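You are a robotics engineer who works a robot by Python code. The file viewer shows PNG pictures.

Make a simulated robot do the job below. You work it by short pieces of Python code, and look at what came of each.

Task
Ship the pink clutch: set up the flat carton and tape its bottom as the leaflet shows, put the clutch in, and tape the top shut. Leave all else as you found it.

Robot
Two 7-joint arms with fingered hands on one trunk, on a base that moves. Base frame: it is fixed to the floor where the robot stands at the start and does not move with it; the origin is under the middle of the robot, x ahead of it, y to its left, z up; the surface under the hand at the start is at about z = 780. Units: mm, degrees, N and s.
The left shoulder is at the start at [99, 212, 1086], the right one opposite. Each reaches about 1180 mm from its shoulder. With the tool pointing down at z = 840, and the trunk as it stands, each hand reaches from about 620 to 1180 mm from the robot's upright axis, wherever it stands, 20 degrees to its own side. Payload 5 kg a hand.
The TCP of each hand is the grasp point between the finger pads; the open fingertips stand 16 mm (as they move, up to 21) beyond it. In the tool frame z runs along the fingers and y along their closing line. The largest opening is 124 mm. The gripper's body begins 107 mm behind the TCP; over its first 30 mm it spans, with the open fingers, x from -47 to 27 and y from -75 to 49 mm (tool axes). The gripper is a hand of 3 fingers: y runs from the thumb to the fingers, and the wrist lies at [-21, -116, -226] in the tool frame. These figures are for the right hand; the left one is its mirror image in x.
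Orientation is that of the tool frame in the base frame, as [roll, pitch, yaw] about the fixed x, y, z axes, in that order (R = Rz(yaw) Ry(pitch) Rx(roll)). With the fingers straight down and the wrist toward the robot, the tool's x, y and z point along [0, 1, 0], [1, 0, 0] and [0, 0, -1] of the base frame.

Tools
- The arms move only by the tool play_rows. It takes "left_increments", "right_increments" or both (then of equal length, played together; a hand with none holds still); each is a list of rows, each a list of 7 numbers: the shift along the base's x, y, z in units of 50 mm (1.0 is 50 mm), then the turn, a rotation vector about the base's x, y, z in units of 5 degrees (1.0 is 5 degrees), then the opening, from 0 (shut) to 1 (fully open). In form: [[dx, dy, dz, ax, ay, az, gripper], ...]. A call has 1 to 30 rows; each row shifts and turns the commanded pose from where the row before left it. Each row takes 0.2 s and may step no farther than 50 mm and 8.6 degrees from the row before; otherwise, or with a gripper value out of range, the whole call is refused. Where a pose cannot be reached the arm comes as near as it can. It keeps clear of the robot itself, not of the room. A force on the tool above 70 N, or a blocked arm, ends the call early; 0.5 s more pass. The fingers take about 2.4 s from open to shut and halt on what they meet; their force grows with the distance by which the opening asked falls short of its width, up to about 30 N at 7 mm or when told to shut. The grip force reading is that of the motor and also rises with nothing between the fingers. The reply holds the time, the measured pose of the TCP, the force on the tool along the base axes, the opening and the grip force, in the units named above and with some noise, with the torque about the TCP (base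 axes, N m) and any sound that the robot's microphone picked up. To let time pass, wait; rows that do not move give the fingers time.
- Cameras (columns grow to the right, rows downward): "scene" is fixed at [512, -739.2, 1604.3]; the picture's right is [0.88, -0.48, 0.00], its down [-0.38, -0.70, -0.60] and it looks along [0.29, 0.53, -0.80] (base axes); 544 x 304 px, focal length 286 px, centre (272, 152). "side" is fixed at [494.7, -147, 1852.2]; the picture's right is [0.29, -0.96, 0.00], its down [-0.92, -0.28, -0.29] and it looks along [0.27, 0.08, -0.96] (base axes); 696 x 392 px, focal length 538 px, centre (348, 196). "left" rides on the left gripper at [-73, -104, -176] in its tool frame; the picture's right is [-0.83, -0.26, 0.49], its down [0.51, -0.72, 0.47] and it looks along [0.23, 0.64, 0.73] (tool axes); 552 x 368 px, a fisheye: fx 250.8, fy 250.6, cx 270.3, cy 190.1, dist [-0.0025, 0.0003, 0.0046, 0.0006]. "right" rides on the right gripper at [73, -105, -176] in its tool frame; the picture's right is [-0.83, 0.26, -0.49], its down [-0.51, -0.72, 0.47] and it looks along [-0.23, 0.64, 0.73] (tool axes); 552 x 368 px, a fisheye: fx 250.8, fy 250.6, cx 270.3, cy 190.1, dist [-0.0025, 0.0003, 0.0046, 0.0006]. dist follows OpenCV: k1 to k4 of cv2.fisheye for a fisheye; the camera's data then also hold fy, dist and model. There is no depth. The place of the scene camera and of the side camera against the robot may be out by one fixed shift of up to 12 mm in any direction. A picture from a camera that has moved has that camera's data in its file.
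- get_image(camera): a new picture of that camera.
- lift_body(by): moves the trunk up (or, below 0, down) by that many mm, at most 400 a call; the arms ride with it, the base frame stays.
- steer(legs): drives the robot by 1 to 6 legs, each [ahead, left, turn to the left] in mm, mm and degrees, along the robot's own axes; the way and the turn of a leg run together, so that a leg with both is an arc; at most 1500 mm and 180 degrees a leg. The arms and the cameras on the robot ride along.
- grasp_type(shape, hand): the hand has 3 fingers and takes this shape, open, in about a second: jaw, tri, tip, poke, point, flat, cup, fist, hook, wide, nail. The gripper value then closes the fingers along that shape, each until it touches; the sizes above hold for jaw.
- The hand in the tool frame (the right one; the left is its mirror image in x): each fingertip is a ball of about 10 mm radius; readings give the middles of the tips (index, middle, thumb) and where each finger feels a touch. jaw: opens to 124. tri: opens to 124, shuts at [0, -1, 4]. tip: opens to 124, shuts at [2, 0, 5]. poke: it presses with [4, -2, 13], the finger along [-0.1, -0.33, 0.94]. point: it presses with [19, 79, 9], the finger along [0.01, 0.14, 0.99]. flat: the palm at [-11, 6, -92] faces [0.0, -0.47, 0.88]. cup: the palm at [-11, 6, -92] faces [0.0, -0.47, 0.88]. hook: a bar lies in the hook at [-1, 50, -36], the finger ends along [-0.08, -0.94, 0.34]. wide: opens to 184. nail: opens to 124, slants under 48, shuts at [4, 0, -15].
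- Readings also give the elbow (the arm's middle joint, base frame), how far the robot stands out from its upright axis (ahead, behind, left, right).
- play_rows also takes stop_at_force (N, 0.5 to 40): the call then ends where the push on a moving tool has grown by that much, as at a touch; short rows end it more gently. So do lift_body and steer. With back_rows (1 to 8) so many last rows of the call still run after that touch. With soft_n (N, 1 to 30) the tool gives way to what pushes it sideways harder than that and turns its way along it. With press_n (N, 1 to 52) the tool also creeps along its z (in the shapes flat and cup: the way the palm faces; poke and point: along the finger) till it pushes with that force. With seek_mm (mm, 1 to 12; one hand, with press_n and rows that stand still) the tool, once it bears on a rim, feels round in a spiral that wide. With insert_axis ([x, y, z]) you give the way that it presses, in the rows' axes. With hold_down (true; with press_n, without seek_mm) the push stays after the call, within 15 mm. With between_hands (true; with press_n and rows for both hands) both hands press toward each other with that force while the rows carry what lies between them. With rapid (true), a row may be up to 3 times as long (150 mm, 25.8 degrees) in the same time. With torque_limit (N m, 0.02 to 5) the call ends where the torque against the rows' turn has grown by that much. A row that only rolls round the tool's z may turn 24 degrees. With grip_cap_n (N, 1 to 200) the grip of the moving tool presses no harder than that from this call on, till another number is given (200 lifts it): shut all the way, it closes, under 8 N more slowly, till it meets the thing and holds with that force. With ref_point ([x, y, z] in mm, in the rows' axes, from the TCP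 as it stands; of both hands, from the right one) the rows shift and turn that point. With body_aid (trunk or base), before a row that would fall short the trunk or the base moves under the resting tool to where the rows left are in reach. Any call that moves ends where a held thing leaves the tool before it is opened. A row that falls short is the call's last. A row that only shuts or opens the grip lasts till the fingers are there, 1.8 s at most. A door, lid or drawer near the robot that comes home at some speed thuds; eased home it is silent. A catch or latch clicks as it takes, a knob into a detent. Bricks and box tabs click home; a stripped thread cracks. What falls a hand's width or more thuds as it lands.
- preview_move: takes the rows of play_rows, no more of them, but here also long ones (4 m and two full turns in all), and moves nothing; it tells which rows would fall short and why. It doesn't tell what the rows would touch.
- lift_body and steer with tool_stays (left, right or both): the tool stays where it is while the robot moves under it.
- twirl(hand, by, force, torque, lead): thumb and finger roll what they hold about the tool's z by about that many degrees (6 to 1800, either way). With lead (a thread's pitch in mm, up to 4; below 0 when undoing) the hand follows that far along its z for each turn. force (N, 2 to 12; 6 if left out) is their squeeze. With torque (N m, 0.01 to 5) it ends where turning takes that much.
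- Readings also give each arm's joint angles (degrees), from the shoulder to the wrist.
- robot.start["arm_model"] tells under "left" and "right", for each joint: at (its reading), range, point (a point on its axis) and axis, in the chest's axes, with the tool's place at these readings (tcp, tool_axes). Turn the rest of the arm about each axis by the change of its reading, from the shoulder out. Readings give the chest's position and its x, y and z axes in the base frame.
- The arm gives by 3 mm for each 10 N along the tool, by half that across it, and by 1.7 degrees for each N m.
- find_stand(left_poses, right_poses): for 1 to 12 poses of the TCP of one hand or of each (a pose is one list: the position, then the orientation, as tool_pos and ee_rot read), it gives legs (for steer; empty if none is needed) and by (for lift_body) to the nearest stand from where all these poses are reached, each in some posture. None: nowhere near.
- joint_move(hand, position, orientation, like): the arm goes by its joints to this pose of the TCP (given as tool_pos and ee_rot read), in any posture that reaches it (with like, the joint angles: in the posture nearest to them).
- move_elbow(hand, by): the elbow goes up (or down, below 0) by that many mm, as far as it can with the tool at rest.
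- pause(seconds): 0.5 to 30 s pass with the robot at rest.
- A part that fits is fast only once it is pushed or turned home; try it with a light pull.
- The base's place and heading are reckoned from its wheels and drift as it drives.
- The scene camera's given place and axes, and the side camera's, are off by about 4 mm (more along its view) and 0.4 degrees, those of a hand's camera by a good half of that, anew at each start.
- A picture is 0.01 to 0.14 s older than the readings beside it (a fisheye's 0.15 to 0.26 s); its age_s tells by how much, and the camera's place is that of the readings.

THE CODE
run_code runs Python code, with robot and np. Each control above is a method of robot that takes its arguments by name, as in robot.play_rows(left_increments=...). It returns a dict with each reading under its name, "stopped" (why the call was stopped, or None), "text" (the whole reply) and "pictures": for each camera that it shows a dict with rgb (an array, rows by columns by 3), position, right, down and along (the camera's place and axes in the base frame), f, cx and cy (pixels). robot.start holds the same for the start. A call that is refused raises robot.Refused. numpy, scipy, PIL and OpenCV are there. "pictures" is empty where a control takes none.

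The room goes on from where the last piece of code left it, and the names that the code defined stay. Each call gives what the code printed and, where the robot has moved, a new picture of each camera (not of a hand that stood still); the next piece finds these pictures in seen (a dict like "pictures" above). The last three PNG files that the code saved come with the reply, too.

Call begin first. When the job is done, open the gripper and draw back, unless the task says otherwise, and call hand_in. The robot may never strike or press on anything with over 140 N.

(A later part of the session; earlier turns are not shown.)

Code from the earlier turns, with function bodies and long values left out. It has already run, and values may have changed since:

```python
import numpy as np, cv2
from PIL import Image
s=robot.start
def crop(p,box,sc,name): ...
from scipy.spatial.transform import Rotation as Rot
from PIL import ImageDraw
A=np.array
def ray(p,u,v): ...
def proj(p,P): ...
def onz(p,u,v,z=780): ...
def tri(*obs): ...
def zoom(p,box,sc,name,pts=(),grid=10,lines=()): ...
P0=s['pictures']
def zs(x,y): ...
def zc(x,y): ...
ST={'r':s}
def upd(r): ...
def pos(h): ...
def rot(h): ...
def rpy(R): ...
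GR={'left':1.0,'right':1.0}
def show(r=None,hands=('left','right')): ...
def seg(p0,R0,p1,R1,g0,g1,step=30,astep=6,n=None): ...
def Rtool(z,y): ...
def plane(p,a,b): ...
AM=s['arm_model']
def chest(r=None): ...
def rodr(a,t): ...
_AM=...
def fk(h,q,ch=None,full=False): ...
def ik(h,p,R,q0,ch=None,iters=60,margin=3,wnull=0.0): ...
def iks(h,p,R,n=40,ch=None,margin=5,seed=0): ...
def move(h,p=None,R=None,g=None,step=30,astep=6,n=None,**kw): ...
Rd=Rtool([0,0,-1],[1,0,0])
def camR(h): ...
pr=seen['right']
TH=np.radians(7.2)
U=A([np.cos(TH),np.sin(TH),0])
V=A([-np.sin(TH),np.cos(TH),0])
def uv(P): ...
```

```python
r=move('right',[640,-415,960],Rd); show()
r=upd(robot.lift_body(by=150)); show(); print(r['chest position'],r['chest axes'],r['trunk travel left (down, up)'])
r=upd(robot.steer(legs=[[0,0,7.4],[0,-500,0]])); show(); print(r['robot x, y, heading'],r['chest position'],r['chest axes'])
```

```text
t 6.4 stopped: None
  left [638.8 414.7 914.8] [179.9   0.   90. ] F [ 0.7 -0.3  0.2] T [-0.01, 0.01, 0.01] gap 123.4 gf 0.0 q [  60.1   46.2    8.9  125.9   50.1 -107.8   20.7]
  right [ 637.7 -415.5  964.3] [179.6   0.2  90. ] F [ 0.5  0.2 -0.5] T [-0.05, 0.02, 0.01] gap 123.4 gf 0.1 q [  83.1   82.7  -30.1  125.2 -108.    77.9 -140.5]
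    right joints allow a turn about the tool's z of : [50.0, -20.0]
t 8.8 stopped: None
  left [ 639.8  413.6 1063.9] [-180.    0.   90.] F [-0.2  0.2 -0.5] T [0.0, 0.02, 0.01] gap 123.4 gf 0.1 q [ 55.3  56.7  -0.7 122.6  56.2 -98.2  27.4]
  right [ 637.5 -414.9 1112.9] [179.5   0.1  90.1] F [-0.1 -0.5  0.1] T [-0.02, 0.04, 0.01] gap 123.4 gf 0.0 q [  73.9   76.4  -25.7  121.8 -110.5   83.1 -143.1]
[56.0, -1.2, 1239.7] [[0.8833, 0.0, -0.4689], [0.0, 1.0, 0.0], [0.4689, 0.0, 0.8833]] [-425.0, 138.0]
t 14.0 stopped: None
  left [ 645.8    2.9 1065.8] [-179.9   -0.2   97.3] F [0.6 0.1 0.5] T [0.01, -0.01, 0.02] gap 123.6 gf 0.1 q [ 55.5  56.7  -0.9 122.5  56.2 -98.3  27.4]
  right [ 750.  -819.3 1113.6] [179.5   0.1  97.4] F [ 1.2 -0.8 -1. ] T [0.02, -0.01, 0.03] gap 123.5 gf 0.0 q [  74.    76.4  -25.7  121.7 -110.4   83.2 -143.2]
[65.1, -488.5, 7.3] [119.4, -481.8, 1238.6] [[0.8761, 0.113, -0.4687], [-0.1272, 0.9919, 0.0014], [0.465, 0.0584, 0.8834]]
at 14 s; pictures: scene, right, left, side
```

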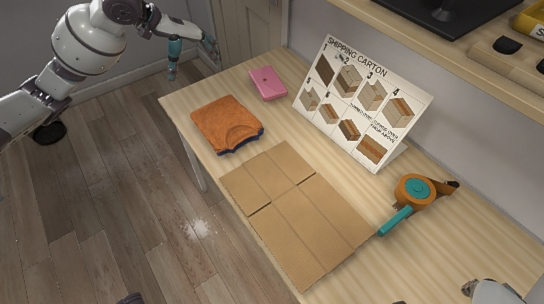

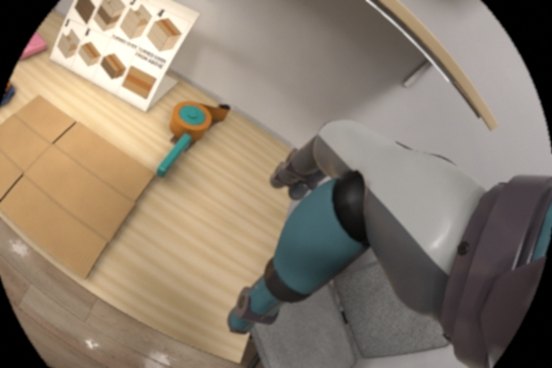

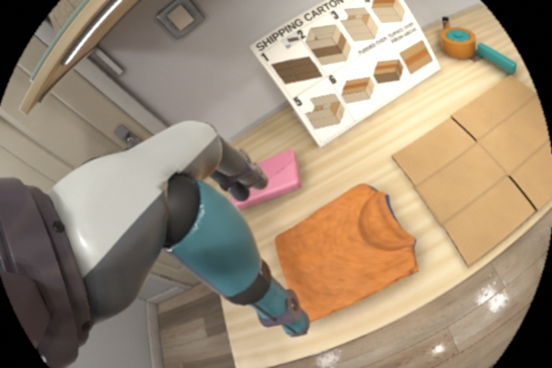

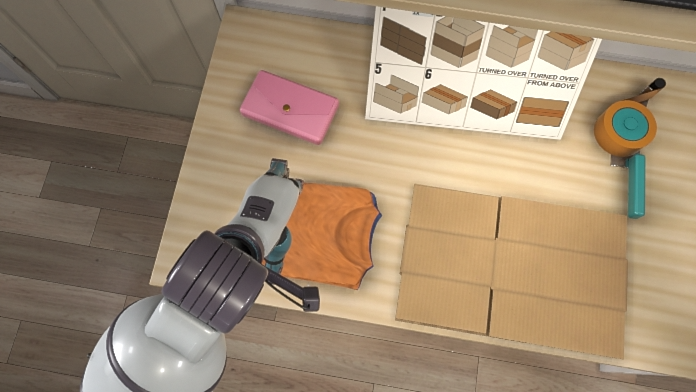

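```python
TH=7.3; RT=Rot.from_euler('z',TH,degrees=True); MT=RT.as_matrix(); OT=MT@A([0,-493.,0])
def toB(p): return MT@A(p,float)+OT
def toT(p): return MT.T@(A(p,float)-OT)
def pos(h): return toT(ST['r'][h+'_tool_pos'])
def rot(h): return RT.inv()*Rot.from_euler('xyz',ST['r'][h+'_ee_rot'],degrees=True)
def frc(h): return MT.T@A(ST['r'][h+'_force'])
def trq(h): return MT.T@A(ST['r'][h+'_torque'])
def qj(h): return A(ST['r'][h+'_joint angles'])
def tips(h): return pos(h)+rot(h).apply(A(ST['r'][h+'_fingertips']))
def chest(r=None):
    r=r or ST['r']; return toT(r['chest position']),MT.T@A(r['chest axes'],float).T
CORR={'scene':np.zeros(3),'side':np.zeros(3)}
def cv(p,name=None):
    q=dict(p); q['position']=toT(p['position'])+CORR.get(name,0)
    for k in('right','down','along'): q[k]=MT.T@A(p[k])
    return q
def pic(name):
    r=robot.get_image(camera=name); return cv(r['pictures'][name],name)
def rowsB(rows): return [list(MT@A(x[:3]))+list(MT@A(x[3:6]))+[float(x[6])] for x in rows]
KN=set(s.keys())
def show(r=None,hands=('left','right')):
    r=r or ST['r']
    print('t',r['clock'],'stopped:',r['stopped'])
    for h in hands:
        R=rot(h).as_matrix()
        print(' ',h,pos(h),'z',R[:,2].round(2).tolist(),'y',R[:,1].round(2).tolist(),'F',frc(h),'T',trq(h).round(2).tolist(),'gap',r[h+'_finger_gap'],'gf',r[h+'_grip_force'],'q',qj(h).round().astype(int).tolist(),'elb',toT(r[h+'_elbow']).round().astype(int).tolist())
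    for k in r:
        if k not in KN and 'joints allow' not in k: print('   ',k,':',r[k])
def play(L=None,R=None,**kw):
    n=len(L or R)
    for k in ('ref_point','insert_axis'):
        if k in kw: kw[k]=list(MT@A(kw[k],float))
    for i in range(0,n,30):
        a={}
        if L: a['left_increments']=rowsB(L[i:i+30]); GR['left']=L[i:i+30][-1][6]
        if R: a['right_increments']=rowsB(R[i:i+30]); GR['right']=R[i:i+30][-1][6]
        r=upd(robot.play_rows(**a,**kw))
        if r['stopped']: break
    return r
def play1(h,rows,**kw): return play(L=rows,**kw) if h=='left' else play(R=rows,**kw)
def move(h,p=None,R=None,g=None,step=30,astep=6,n=None,**kw):
    p0,R0=pos(h),rot(h)
    p=p0 if p is None else p; R=R0 if R is None else R; g=GR[h] if g is None else g
    return play1(h,seg(p0,R0,p,R,GR[h],g,step,astep,n),**kw)
def rel(h,d,g=None,step=30,**kw):
    return move(h,pos(h)+A(d,float),None,g,step,**kw)
def jmove(h,p,R,like=None):
    a={} if like is None else dict(like=[float(x) for x in like])
    return upd(robot.joint_move(hand=h,position=[float(x) for x in toB(p)],orientation=[float(x) for x in rpy(RT*R)],**a))
def prev(h,wps):
    p,R=pos(h),rot(h); rows=[]
    for p1,R1 in wps:
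        rows+=seg(p,R,p1,R1,GR[h],GR[h],step=60,astep=12); p,R=A(p1,float),R1
    t=robot.preview_move(**{h+'_increments':rowsB(rows[:30])})['text']; return t.split('\n')[0]
def RX(a): return Rot.from_euler('x',a,degrees=True)
def RY(a): return Rot.from_euler('y',a,degrees=True)
def RZ(a): return Rot.from_euler('z',a,degrees=True)
show()
tgt=A([620,-380,1060.]); Rt=RY(-30)*Rd
print(Rt.as_matrix().round(2))
qn,e=ik('right',tgt,Rt,[60,60,0,120,70,-80,37]); print(qn,e)
q0=qj('right')
for t in np.linspace(0,1,9):
    p,T,pts,_=fk('right',q0+(qn-q0)*t,full=True); print(p,pts[5])
```

```text
t 14.0 stopped: None
  left [ 640.9  413.8 1065.8] z [-0.0, 0.0, -1.0] y [1.0, 0.0, -0.0] F [0.6 0.  0.5] T [0.01, -0.01, 0.02] gap 123.6 gf 0.1 q [56, 57, -1, 122, 56, -98, 27] elb [229, 615, 1015]
  right [ 639.8 -415.  1113.6] z [0.01, -0.0, -1.0] y [1.0, 0.0, 0.01] F [ 1.1 -0.9 -1. ] T [0.02, -0.01, 0.03] gap 123.5 gf 0.0 q [74, 76, -26, 122, -110, 83, -143] elb [190, -670, 1166]
[[ 0.   0.9  0.5]
 [ 1.   0.   0. ]
 [ 0.   0.5 -0.9]]
[ 23.3  58.1  16.2 140.   34.8 -65.8  37.5] 0.0006020874884538849
[ 639.3 -415.5 1112.3] [ 521.6 -437.1 1336.8]
[ 630.1 -270.6 1148.5] [ 515.5 -422.8 1317.1]
[ 608.1 -185.8 1239.6] [ 506.7 -411.7 1297.8]
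[ 604.9 -182.3 1338.9] [ 495.5 -403.9 1278.9]
[ 631.3 -241.4 1393.1] [ 481.9 -399.  1260.7]
[ 671.  -319.9 1373.1] [ 466.2 -396.7 1243.2]
[ 694.7 -377.5 1287.2] [ 448.4 -396.6 1226.7]
[ 679.6 -395.7 1170.2] [ 428.6 -398.3 1211.4]
[ 620. -380. 1060.] [ 407.  -401.3 1197.4]
at 14 s; pictures: none, as the robot has not moved
```

```python
try:
    r=jmove('right',tgt,Rt,qn); show()
except robot.Refused as e: print('refused',e)
```

```text
t 19.4 stopped: None
  left [ 640.   414.5 1064.4] z [-0.0, 0.0, -1.0] y [1.0, 0.0, -0.0] F [-0.8  0.1  0. ] T [-0.02, 0.02, -0.03] gap 123.6 gf 0.0 q [55, 57, -1, 122, 56, -98, 27] elb [224, 614, 1013]
  right [ 620.8 -380.5 1058.9] z [0.5, 0.0, -0.87] y [0.87, 0.0, 0.5] F [-0.1 -0.8  0.3] T [0.01, 0.01, 0.05] gap 123.5 gf 0.0 q [7, 76, 22, 140, 30, -54, 57] elb [70, -676, 1122]
at 19 s; pictures: scene, right, side
```

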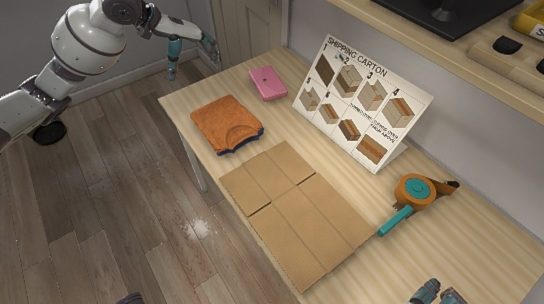

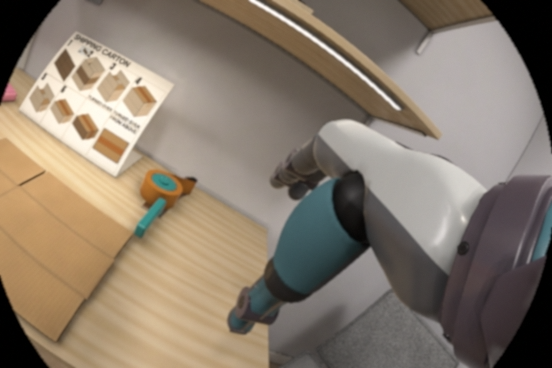

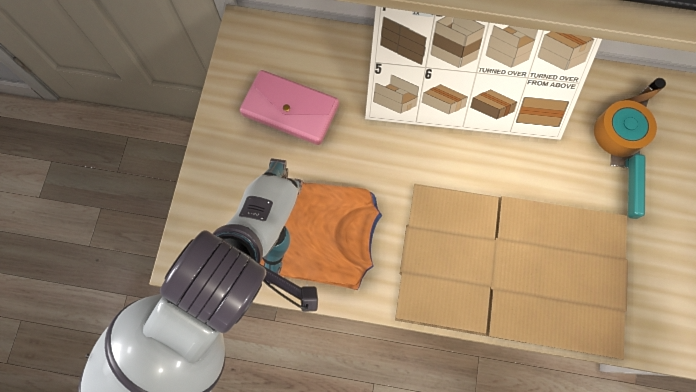

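```python
print(prev('right',[([900,-380,960],Rd),([1060,-370,880],Rd)]))
r=move('right',[900,-380,960],Rd,g=0.1); r=move('right',[1060,-370,880],Rd); show(hands=['right'])
G1=pic('right'); zoom(G1,(0,20,300,320),4,'a.png')
```

```text
every row is in reach
t 25.8 stopped: None
  right [1041.1 -370.3  890.9] z [0.0, -0.0, -1.0] y [1.0, 0.01, -0.0] F [0.1 0.6 0. ] T [-0.0, -0.02, 0.02] gap 10.8 gf 0.1 q [-66, 147, 81, 45, 86, -44, 16] elb [493, -443, 1194]
    right hand out of reach, approached as far as the arm can : row 6 (row 6: joint 1, 2 at its end (1 is at the shoulder); short by 20.0 mm and 0.0 degrees)
at 26 s; pictures: scene, right, side, a.png
```

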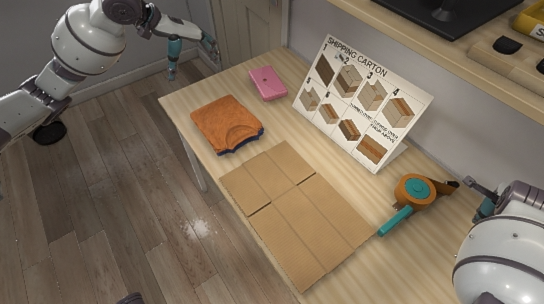

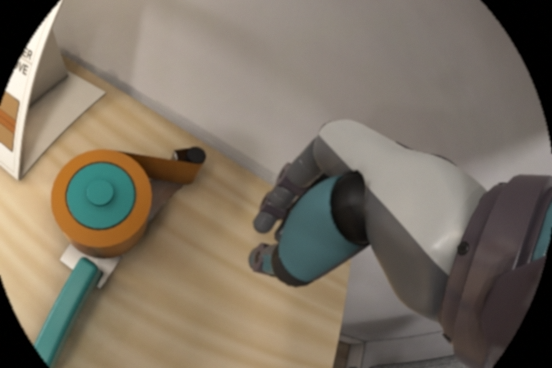

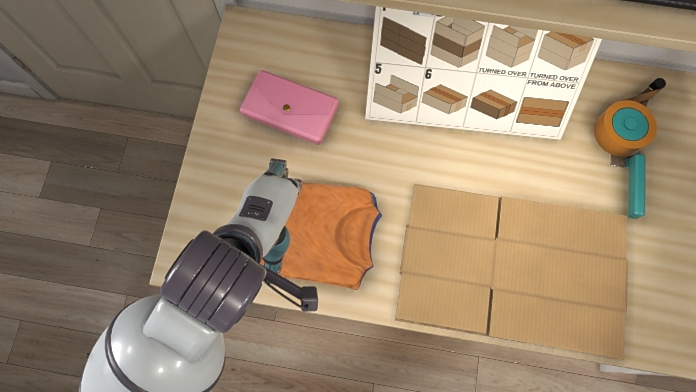

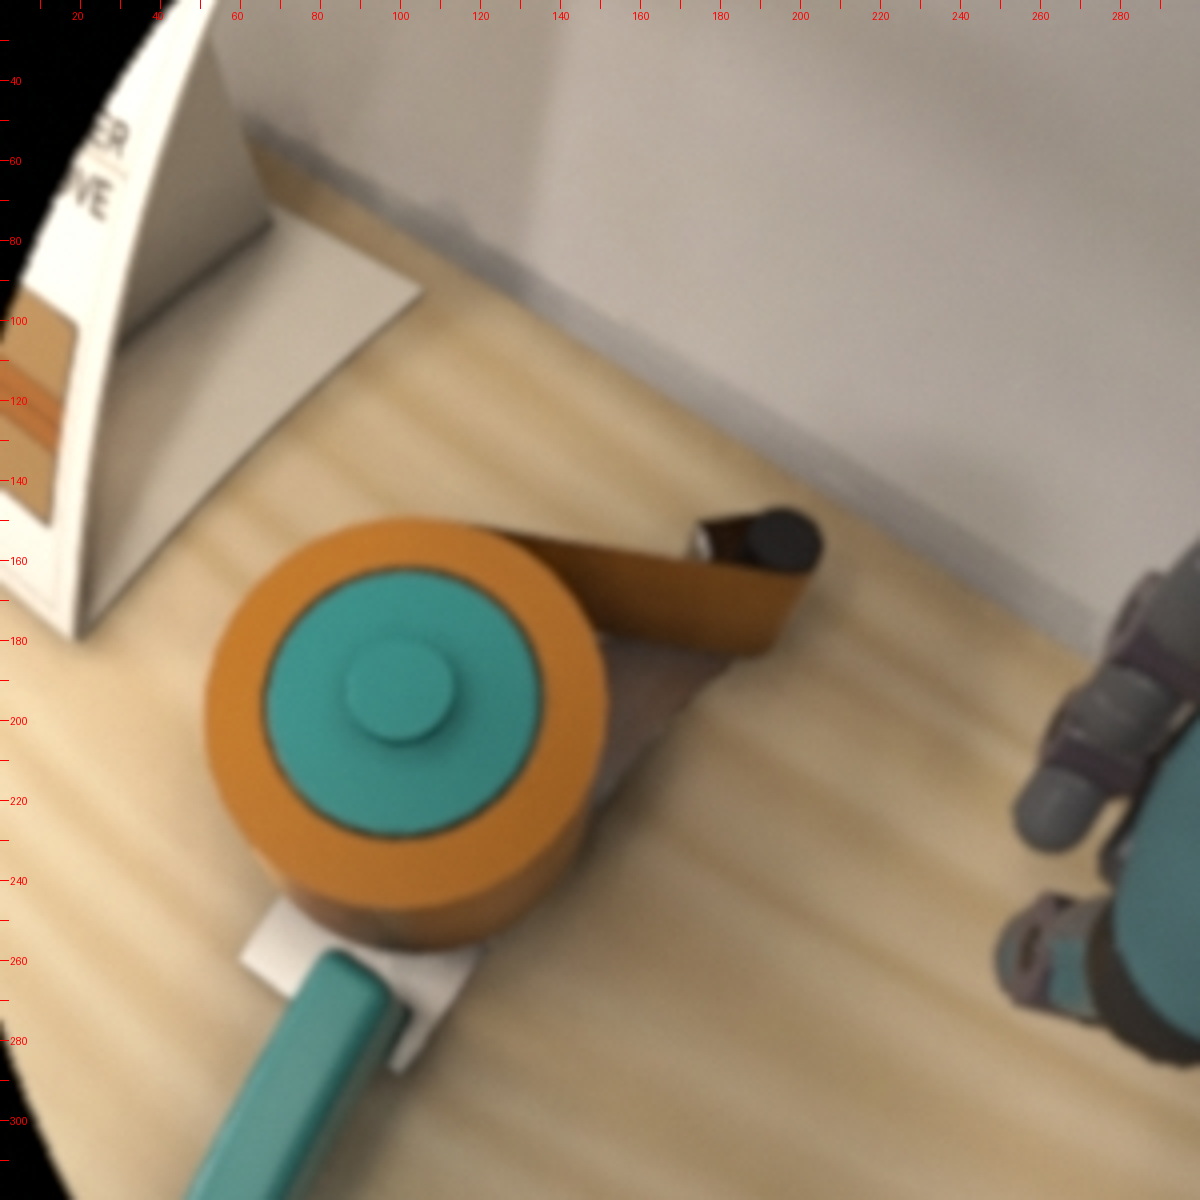

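```python
r=move('right',[900,-380,980],RY(-15)*Rd); show(hands=['right'])
tgt=A([760,-380,1000.]); Rt=RY(-20)*Rd
for o in iks('right',tgt,Rt,n=60)[:25]: print(round(o[0]),o[1],o[2])
```

```text
t 27.6 stopped: None
  right [ 899.3 -381.4  980.4] z [0.26, 0.0, -0.96] y [0.96, -0.0, 0.26] F [ 0.6 -0.3  0. ] T [-0.01, -0.01, 0.05] gap 10.7 gf 0.0 q [-48, 121, 63, 94, 51, -36, 61] elb [348, -600, 1278]
26 [ 56.3  61.6 -20.9 117.9  37.7 -63.4  38.9] [ 217.5 -624.3 1032.7]
26 [ 50.9  50.1  -8.4 117.9  35.3 -71.   27.8] [ 228.4 -573.5  955. ]
26 [ 49.9  42.6  -2.4 117.9  33.  -75.6  20.8] [ 239.6 -532.3  912.8]
26 [ 59.   64.5 -25.5 117.9  38.1 -61.4  41.9] [ 216.  -634.6 1055.2]
26 [ 49.8  41.7  -1.7 117.9  32.7 -76.1  19.9] [ 241.2 -526.8  908.1]
26 [ 58.   63.6 -24.  117.9  38.  -62.   41. ] [ 216.4 -631.6 1048.1]
26 [ 61.   66.2 -28.7 117.9  38.2 -60.1  43.7] [ 215.4 -640.2 1069. ]
26 [ 49.9  35.8   2.3 117.9  30.6 -79.4  14.4] [ 252.2 -490.4  881.1]
26 [ 55.3  60.3 -19.1 117.9  37.5 -64.4  37.6] [ 218.3 -619.2 1022.8]
26 [-15.3 115.6  25.4 117.9  28.  -35.8  90.7] [ 250.5 -634.3 1365.6]
26 [-16.9 114.3  27.8 117.9  29.  -36.6  88.3] [ 247.6 -638.7 1355. ]
26 [ 50.1  32.4   4.4 117.9  29.2 -81.2  11.3] [ 259.1 -468.6  867.9]
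26 [ 51.6  22.7  10.5 117.9  24.7 -86.    1.8] [ 282.2 -400.2  838.8]
26 [ 49.8  37.1   1.4 117.9  31.1 -78.7  15.7] [ 249.5 -499.   886.8]
26 [-16.7 114.3  27.7 117.9  28.9 -36.6  88.5] [ 247.7 -638.5 1355.7]
26 [ 83.7  74.4 -57.8 117.9  38.2 -52.7  55. ] [ 216.3 -662.2 1154.2]
26 [ 49.8  36.6   1.7 117.9  30.9 -79.   15.3] [ 250.5 -495.7  884.5]
26 [ 50.2  31.2   5.3 117.9  28.6 -81.9  10.1] [ 261.6 -460.   863.1]
24 [ 54.6  11.2  17.8 117.9  18.3 -90.7 -10. ] [ 314.1 -313.1  824.4]
22 [ 57.5   3.5  23.1 117.9  13.4 -93.1 -18.5] [ 337.6 -253.1  828.1]
22 [  97.5   76.   -73.7  117.9 -142.2   50.1 -120.9] [ 218.5 -665.4 1184.3]
21 [ 117.1   76.4  -96.   117.9 -143.    47.1 -115.6] [ 222.2 -666.2 1221.1]
17 [  50.3   46.6   -5.4  117.9 -145.7   73.2 -155.5] [ 233.3 -554.7  934.1]
14 [ 63.9  -8.7  32.9 117.9   4.5 -95.4 -33.2] [ 378.1 -156.6  859.1]
10 [ 66.6 -12.5  36.6 117.9   1.4 -95.7 -38.2] [ 391.5 -126.7  876.3]
at 28 s; pictures: scene, right, side
```

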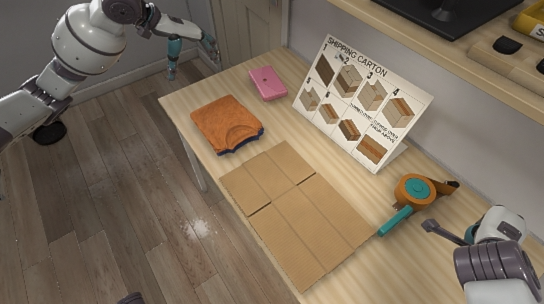

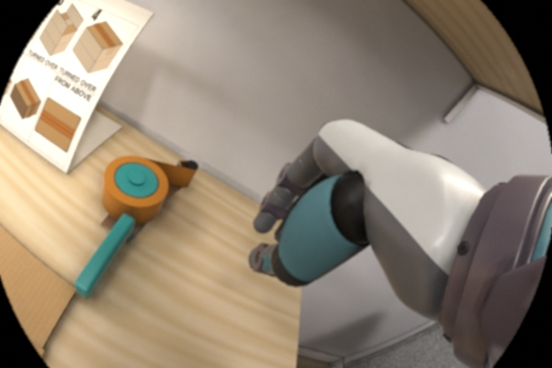

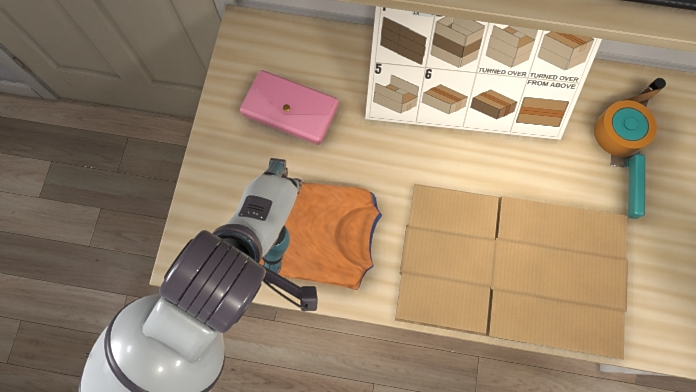

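```python
G2=pic('right')
qn=A([50.9,50.1,-8.4,117.9,35.3,-71.,27.8]); q0=qj('right')
for t in np.linspace(0,1,7):
    p,T,pts,_=fk('right',q0+(qn-q0)*t,full=True); print(p,pts[5],pts[3])
r=jmove('right',tgt,Rt,qn); show(hands=['right'])
```

```text
[ 899.1 -381.1  980.9] [ 727.6 -402.1 1167.6] [ 347.7 -601.1 1279. ]
[ 838.9 -550.2 1046.4] [ 661.3 -513.9 1224.9] [ 247.3 -651.1 1302.8]
[ 757.2 -659.3 1060.2] [ 586.6 -589.7 1235.6] [ 154.5 -680.7 1271.6]
[ 695.7 -693.  1027.2] [ 532.7 -617.5 1207.3] [  95.4 -687.9 1196.3]
[ 681.8 -649.   980. ] [ 518.4 -592.1 1166.4] [  87.7 -671.8 1099.7]
[ 713.4 -537.7  961.2] [ 540.6 -516.3 1146.6] [ 135.5 -633.  1010.1]
[ 759.8 -379.2  999.4] [ 574.  -400.8 1171.8] [ 228.4 -573.2  954.6]
t 34.1 stopped: None
  right [ 760.5 -378.7 1001.2] z [0.34, 0.01, -0.94] y [0.94, -0.01, 0.34] F [0.5 0.  0.5] T [-0.02, -0.04, 0.01] gap 10.7 gf 0.0 q [55, 60, -20, 118, 38, -64, 38] elb [216, -621, 1027]
at 34 s; pictures: scene, right, side
```

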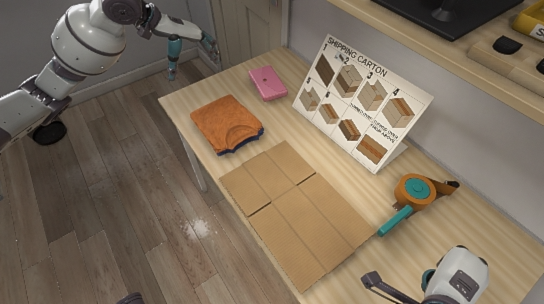

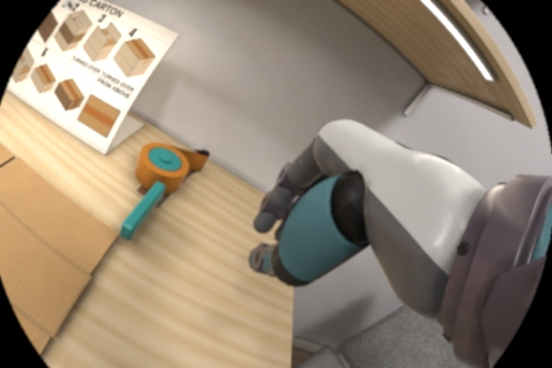

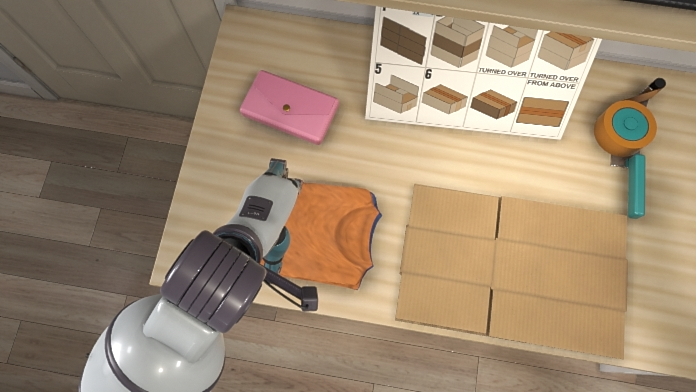

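```python
G3=pic('right')
Rl=RZ(-15)*RY(-35)*Rd
print(prev('left',[([900,230,980],Rl)]))
r=move('left',[900,230,980],Rl,g=0.1); show(hands=['left'])
L1=pic('left'); zoom(L1,(230,0,552,300),4,'a.png',grid=0)
```

```text
every row is in reach
t 36.8 stopped: None
  left [901.3 231.  980.3] z [0.55, -0.15, -0.82] y [0.79, -0.21, 0.57] F [-0.5 -0.5 -0.5] T [-0.02, 0.01, -0.05] gap 12.3 gf 0.2 q [60, 32, -18, 102, 31, -49, 12] elb [327, 457, 901]
at 37 s; pictures: scene, left, side, a.png
```

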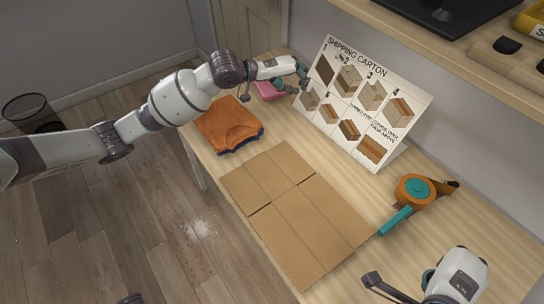

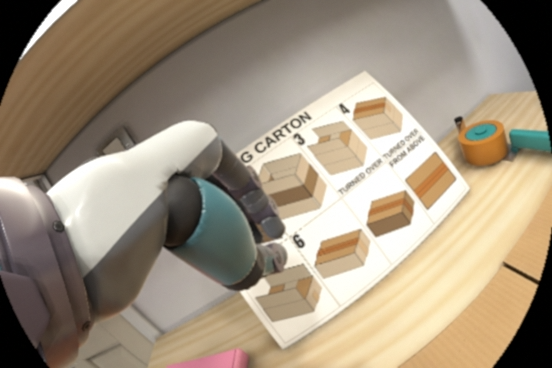

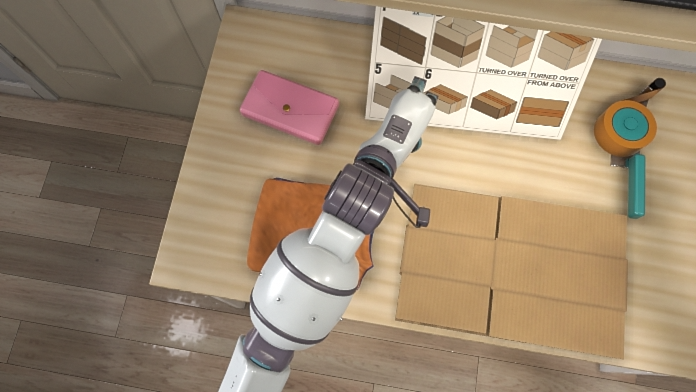

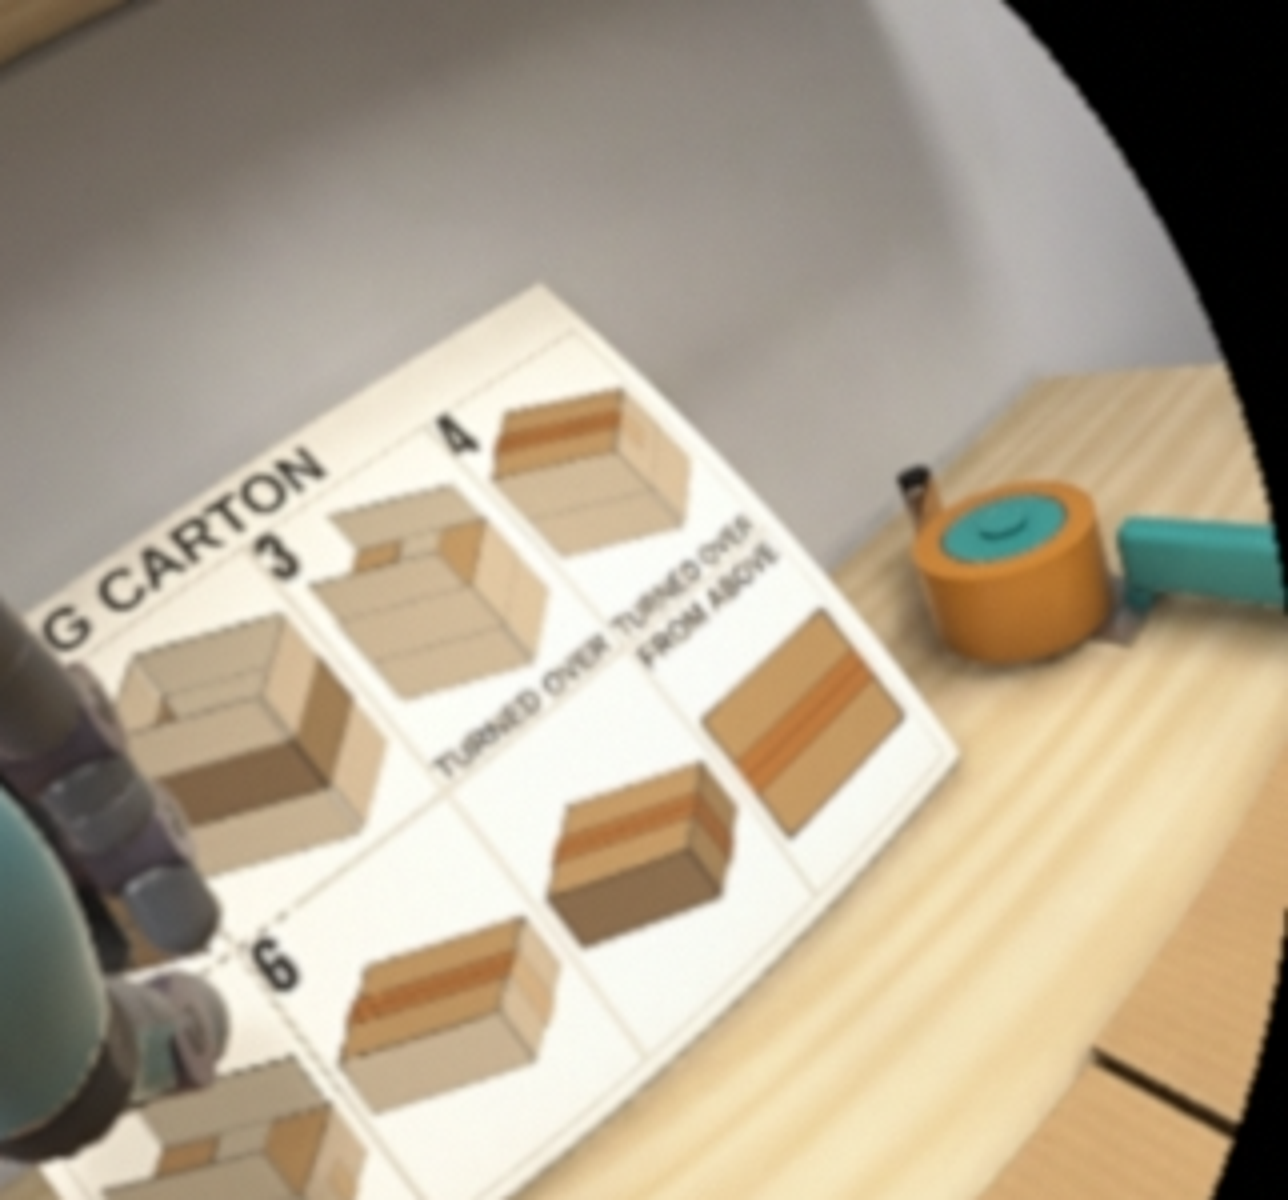

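```python
def campose(h,p,R):
    c,M=camR(h); q=dict(P0[h]); q['position']=A(p,float)+R.apply(c); q['right'],q['down'],q['along']=R.apply(M); return q
r=move('left',[720,380,980],RY(-20)*Rd); show(hands=['left'])
for p,R in [([640,-330,830],RY(-45)*Rd),([600,-320,835],RZ(0)*RY(-40)*Rd)]:
    c=campose('right',p,R); print(c['position'],proj(c,[561,-225,795]),proj(c,[561,210,785]),ik('right',p,R,qj('right')),prev('right',[(p,R)]))
```

```text
t 39.0 stopped: None
  left [720.4 381.7 978.4] z [0.34, -0.0, -0.94] y [0.94, 0.0, 0.34] F [ 0.1  0.6 -1. ] T [0.04, 0.0, 0.01] gap 11.9 gf 0.1 q [42, 47, -2, 123, 33, -72, 26] elb [191, 565, 927]
[ 441.3 -257.   880.2] [104.4 252.3] [-117.1   38.5] (array([  9. ,  41.7,  -3.9, 126.7, -22.4, -30.3,  60.2]), 0.010028300476104096) every row is in reach
[ 406.4 -247.   902.3] [138.1 244.1] [-86.4  54.7] (array([  5.1,  47.6,  -4.5, 132.7, -19.4, -37.6,  62.2]), 0.004433622584267579) every row is in reach
at 39 s; pictures: scene, left, side
```

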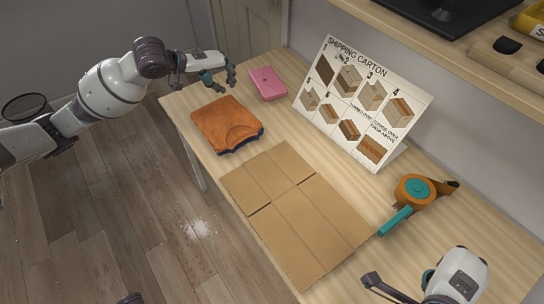

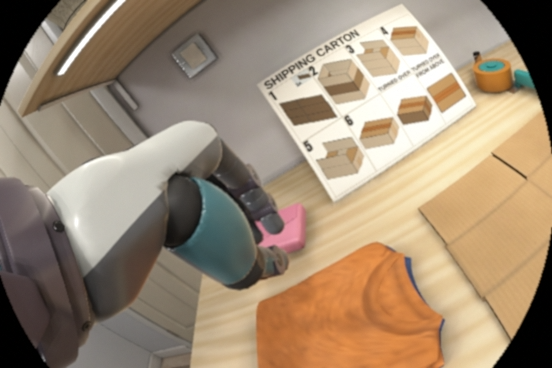

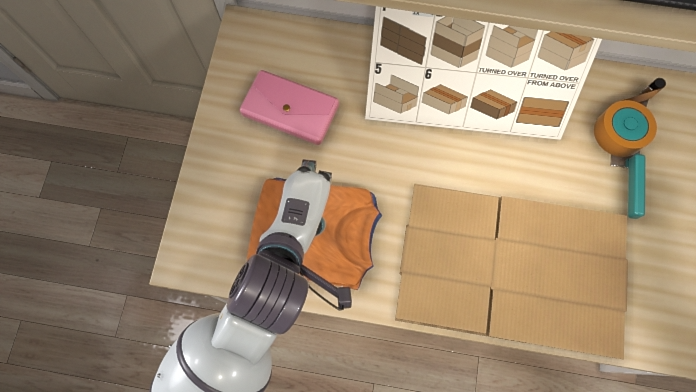

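```python
p,R=A([560,-150,850.]),RZ(12)*RY(-55)*Rd
c=campose('right',p,R); print(c['position'],proj(c,[561,-225,795]),proj(c,[561,0,795]),proj(c,[561,210,785]),ik('right',p,R,qj('right')))
t=prev('right',[(p,R)]); print(t)
if 'every' in t:
    r=move('right',p,R); show(hands=['right'])
    C1=pic('right'); zoom(C1,(0,40,330,368),4,'a.png')
```

```text
[ 344.9 -121.1  864.9] [312.  327.6] [107.5 206.9] [ 10.9 128.4] (array([  3.2,  27.5, -13.3, 134.5, -41.5, -19.3,  58.1]), 0.009348824332731927)
every row is in reach
t 41.9 stopped: None
  right [ 558.7 -149.3  851.2] z [0.8, 0.17, -0.58] y [0.56, 0.12, 0.82] F [ 0.   0.9 -0.2] T [0.01, -0.03, 0.06] gap 10.7 gf 0.2 q [3, 26, -12, 135, -37, -18, 52] elb [-77, -414, 824]
at 42 s; pictures: scene, right, side, a.png
```

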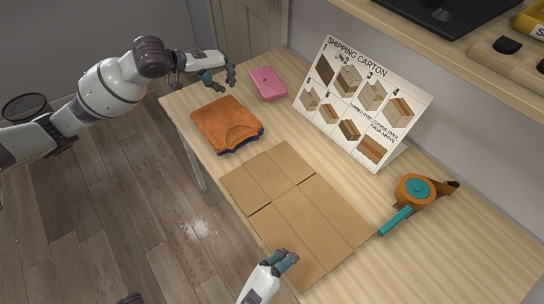

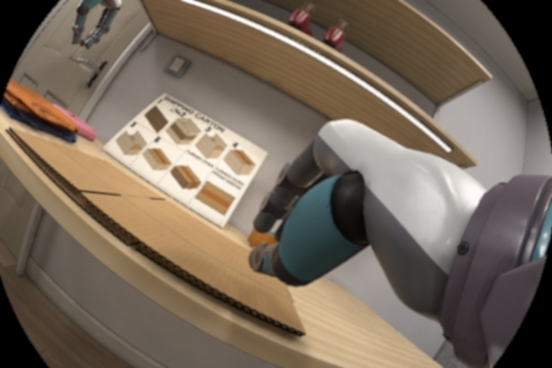

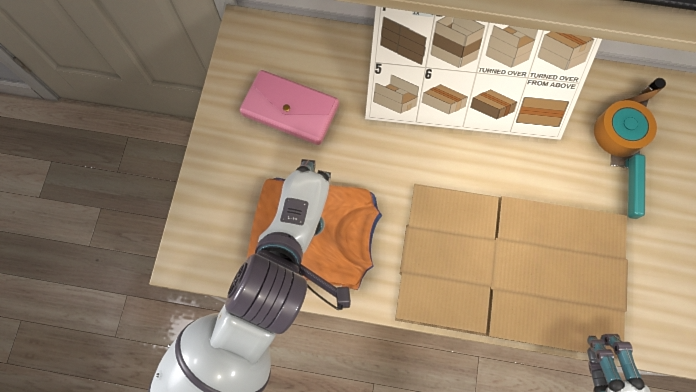

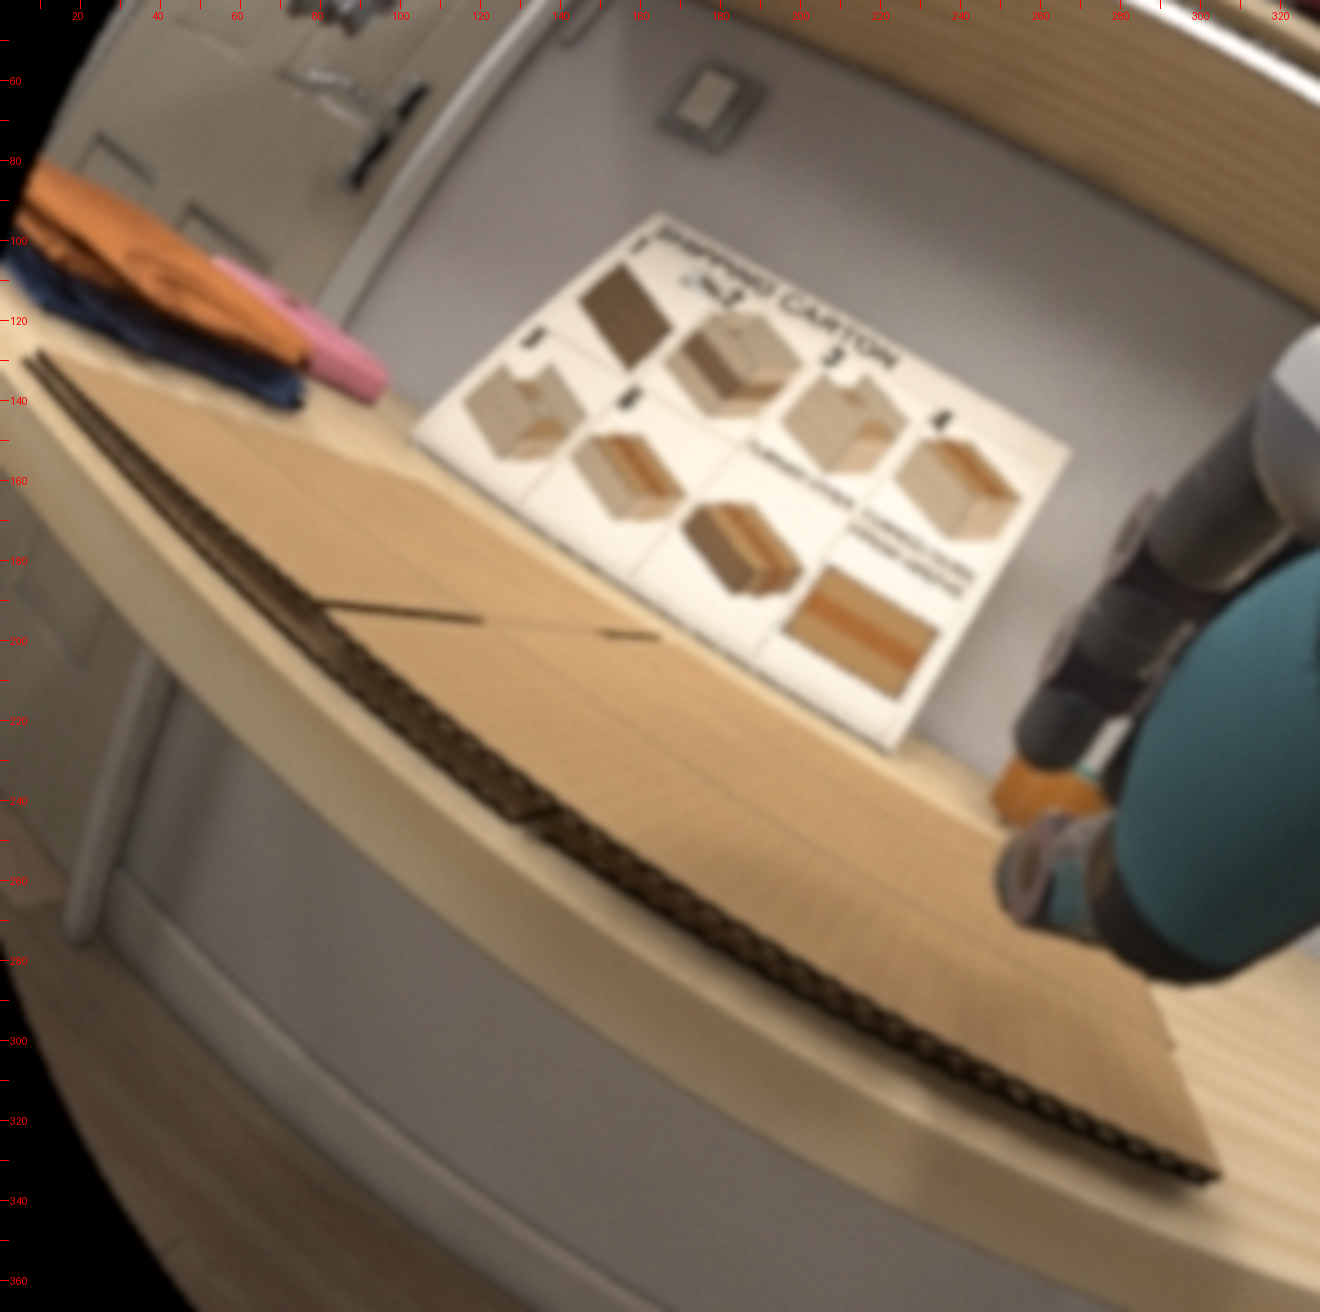

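```python
def projN(p,P):
    q=P-A(p['position']); x,y,z=q@A(p['right']),q@A(p['down']),q@A(p['along'])
    if p.get('model')=='fisheye':
        r=np.hypot(x,y)+1e-9; th=np.arctan2(r,z); k=p['dist']
        td=th*(1+k[0]*th**2+k[1]*th**4+k[2]*th**6+k[3]*th**8)
        return p['cx']+p['f']*td*x/r,p['cy']+p['fy']*td*y/r
    return p['cx']+p['f']*x/z,p['cy']+p['f']*y/z
def ortho(p,axis,val,ar,br,sc,name,grid=20,gamma=1.0,pts=()):
    """axis 'z': picture right=-v, down=-u (ar=v range, br=u range); 'u': right=-v, down=-z ; 'v': right=+u, down=-z"""
    w=int((ar[1]-ar[0])*sc); h=int((br[1]-br[0])*sc)
    a=(ar[1]-(np.arange(w)+.5)/sc) if axis!='v' else (ar[0]+(np.arange(w)+.5)/sc); b=br[1]-(np.arange(h)+.5)/sc
    Aa,Bb=np.meshgrid(a,b); Cc=np.full_like(Aa,val)
    P={'z':np.dstack([Bb,Aa,Cc]),'u':np.dstack([Cc,Aa,Bb]),'v':np.dstack([Aa,Cc,Bb])}[axis]
    x,y=projN(p,P)
    img=cv2.remap(p['rgb'],(x-.5).astype(np.float32),(y-.5).astype(np.float32),cv2.INTER_CUBIC)
    if gamma!=1: img=(255*(img/255.)**gamma).astype(np.uint8)
    im=Image.fromarray(img); d=ImageDraw.Draw(im,'RGBA')
    fa=(lambda t:(ar[1]-t)*sc) if axis!='v' else (lambda t:(t-ar[0])*sc); fb=lambda t:(br[1]-t)*sc
    if grid:
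        for t in range(int(np.ceil(ar[0]/grid))*grid,int(ar[1]),grid):
            d.line([(fa(t),0),(fa(t),h)],fill=(0,0,255,45)); d.text((fa(t)+2,2),str(t),fill=(255,0,0))
        for t in range(int(np.ceil(br[0]/grid))*grid,int(br[1]),grid):
            d.line([(0,fb(t)),(w,fb(t))],fill=(0,0,255,45)); d.text((2,fb(t)-11),str(t),fill=(255,0,0))
    for Q in pts:
        x,y={'z':(Q[1],Q[0]),'u':(Q[1],Q[2]),'v':(Q[0],Q[2])}[axis]
        d.ellipse([fa(x)-3,fb(y)-3,fa(x)+3,fb(y)+3],outline=(0,255,0))
    if name: im.save(name)
    return im
ortho(C1,'u',562,(-250,250),(750,840),3,'a.png',gamma=0.6)
S=pic('side'); ortho(S,'z',790,(-320,330),(520,900),2,'b.png')
S2=pic('scene'); ortho(S2,'z',790,(-320,330),(520,900),2,'c.png')
```

```text
at 42 s; pictures: a.png, b.png, c.png
```

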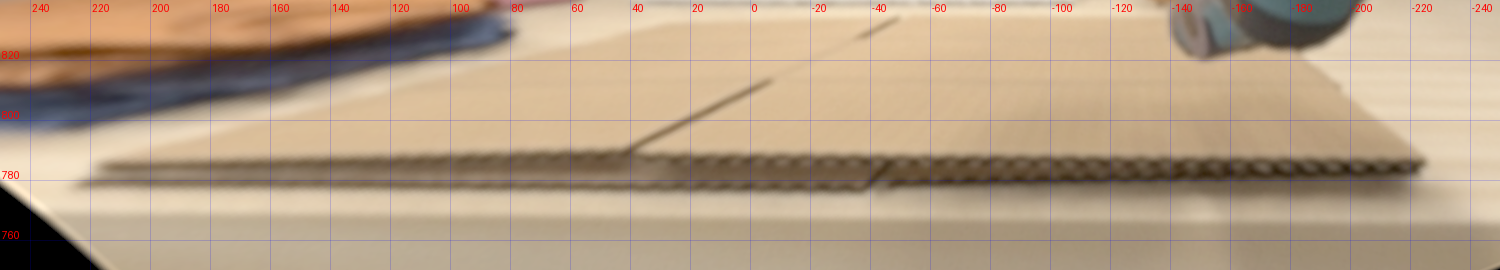

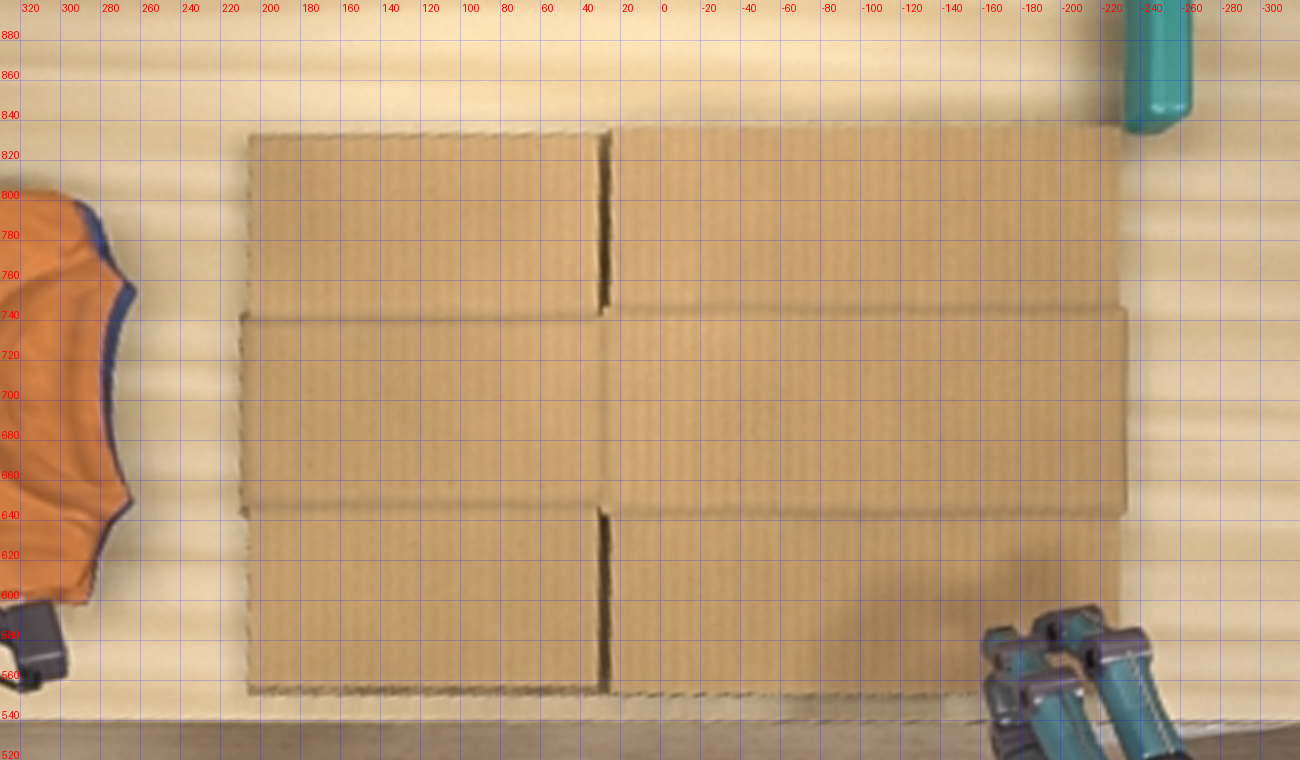

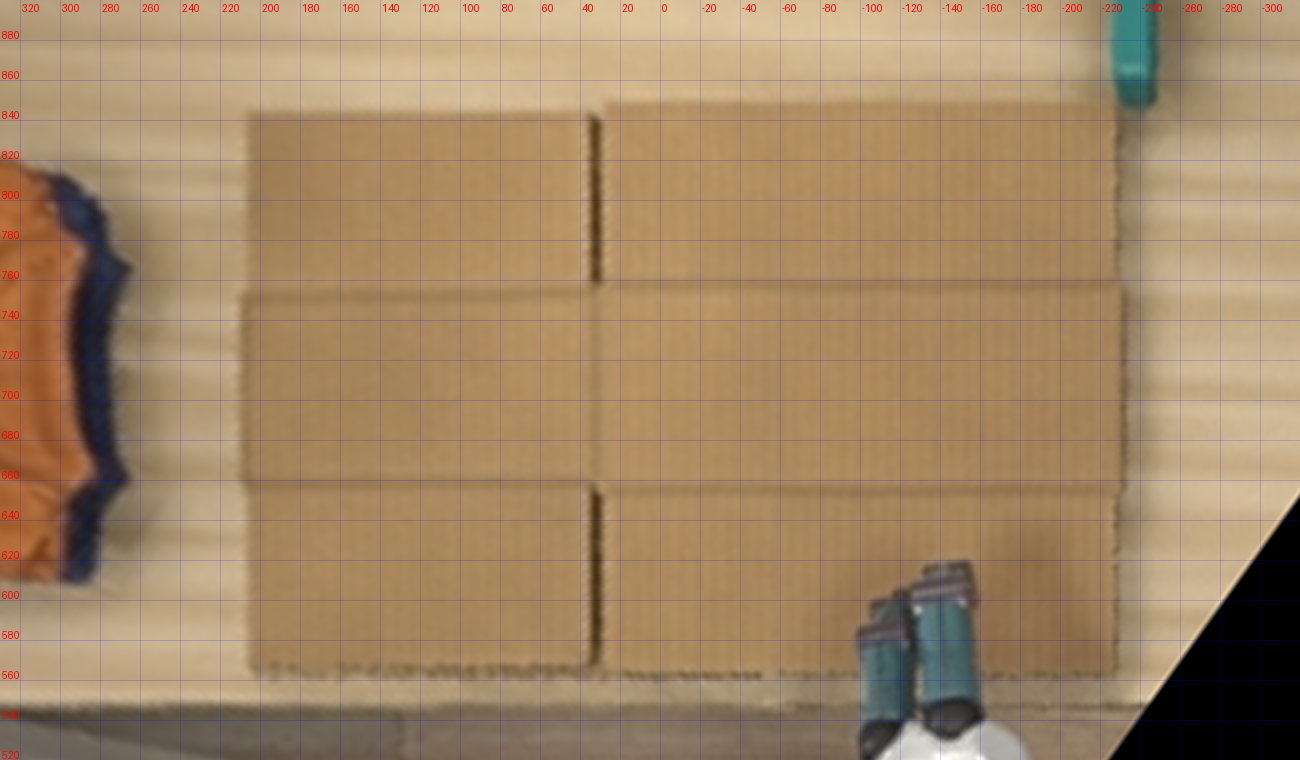

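```python
ft=A([0,0.883,0.469]); nt=A([0,-0.469,0.883])
def Rfn(f,n):
    f=A(f,float); f/=np.linalg.norm(f); n=A(n,float); n=n-f*(n@f); n/=np.linalg.norm(n)
    Mw=np.column_stack([np.cross(f,n),f,n]); Mt=np.column_stack([np.cross(ft,nt),ft,nt])
    return Rot.from_matrix(Mw@Mt.T)
RRf=Rfn([0.3,0,-1],[0,1,0]); RLf=Rfn([0.3,0,-1],[0,-1,0])
r=move('right',[640,-200,980],RY(-35)*Rd)
for h,p,R in [('right',[680,-180,1000],RRf),('left',[680,180,1000],RLf)]:
    print(ik(h,p,R,qj(h)),prev(h,[(p,R)]))
def shape(h,sh):
    GR[h]=1.0; return upd(robot.grasp_type(shape=sh,hand=h))
move('right',[680,-180,1000],RRf); move('left',[680,180,1000],RLf)
shape('right','flat'); r=shape('left','flat'); show(); print(r['text'])
```

```text
(array([  57. ,   30.8,   -6.1,  117.6,   62.6, -110.2,  123.1]), 0.00046242005440374627) every row is in reach
(array([  57.2,   30.1,   -6.3,  117.7,   61.9, -110.6,  123.4]), 0.2166831076815629) every row is in reach
t 54.0 stopped: None
  left [ 682.7  180.  1001.9] z [0.13, -0.88, -0.46] y [0.25, 0.48, -0.84] F [ 0.  -0.4 -0.6] T [-0.01, -0.01, 0.01] gap 118.8 gf 0.1 q [60, 41, -16, 117, 69, -100, 128] elb [302, 518, 937]
  right [ 681.4 -181.4 1000.5] z [0.13, 0.88, -0.45] y [0.25, -0.47, -0.85] F [ 0.  -0.7 -0.9] T [-0.01, -0.02, 0.0] gap 0.0 gf 0.0 q [57, 32, -7, 117, 64, -109, 124] elb [304, -460, 893]
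clock: 54.0
left_tool_pos: [716.9, -223.7, 1001.9]
left_ee_rot: [-118.4, 16.6, -172.8]
left_force: [0.1, -0.4, -0.6]
left_torque: [-0.01, -0.01, 0.01]
left_finger_gap: 118.8
left_grip_force: 0.1
left_shape: flat
left_fingertips: [[-15.8, 116.7, -27.7], [15.8, 127.9, -21.0], [-58.3, 67.6, -58.0]]
left_joint angles: [60.3, 40.8, -15.9, 117.4, 69.4, -100.1, 128.3]
left_elbow: [296.5, 63.3, 937.3]
right_tool_pos: [761.6, -582.3, 1000.5]
right_ee_rot: [-117.9, -16.5, 7.2]
right_force: [0.1, -0.7, -0.9]
right_torque: [-0.01, -0.02, 0.0]
right_finger_gap: 0.0
right_grip_force: 0.0
right_shape: flat
right_fingertips: [[16.1, 119.5, -29.9], [-14.9, 130.4, -24.7], [50.3, 69.6, -57.8]]
right_joint angles: [57.2, 32.2, -7.2, 117.3, 63.6, -108.9, 123.7]
right_elbow: [423.0, -906.2, 893.0]
trunk travel left (down, up): [-424.0, 139.0]
robot x, y, heading: [65.0, -488.2, 7.3]
stands out: [763.0, 262.0, 612.0, 552.0]
chest position: [118.7, -480.1, 1239.3]
chest axes: [[0.8767, 0.1125, -0.4677], [-0.1273, 0.9919, -0.0001], [0.4639, 0.0596, 0.8839]]
at 54 s; pictures: scene, right, left, side
```

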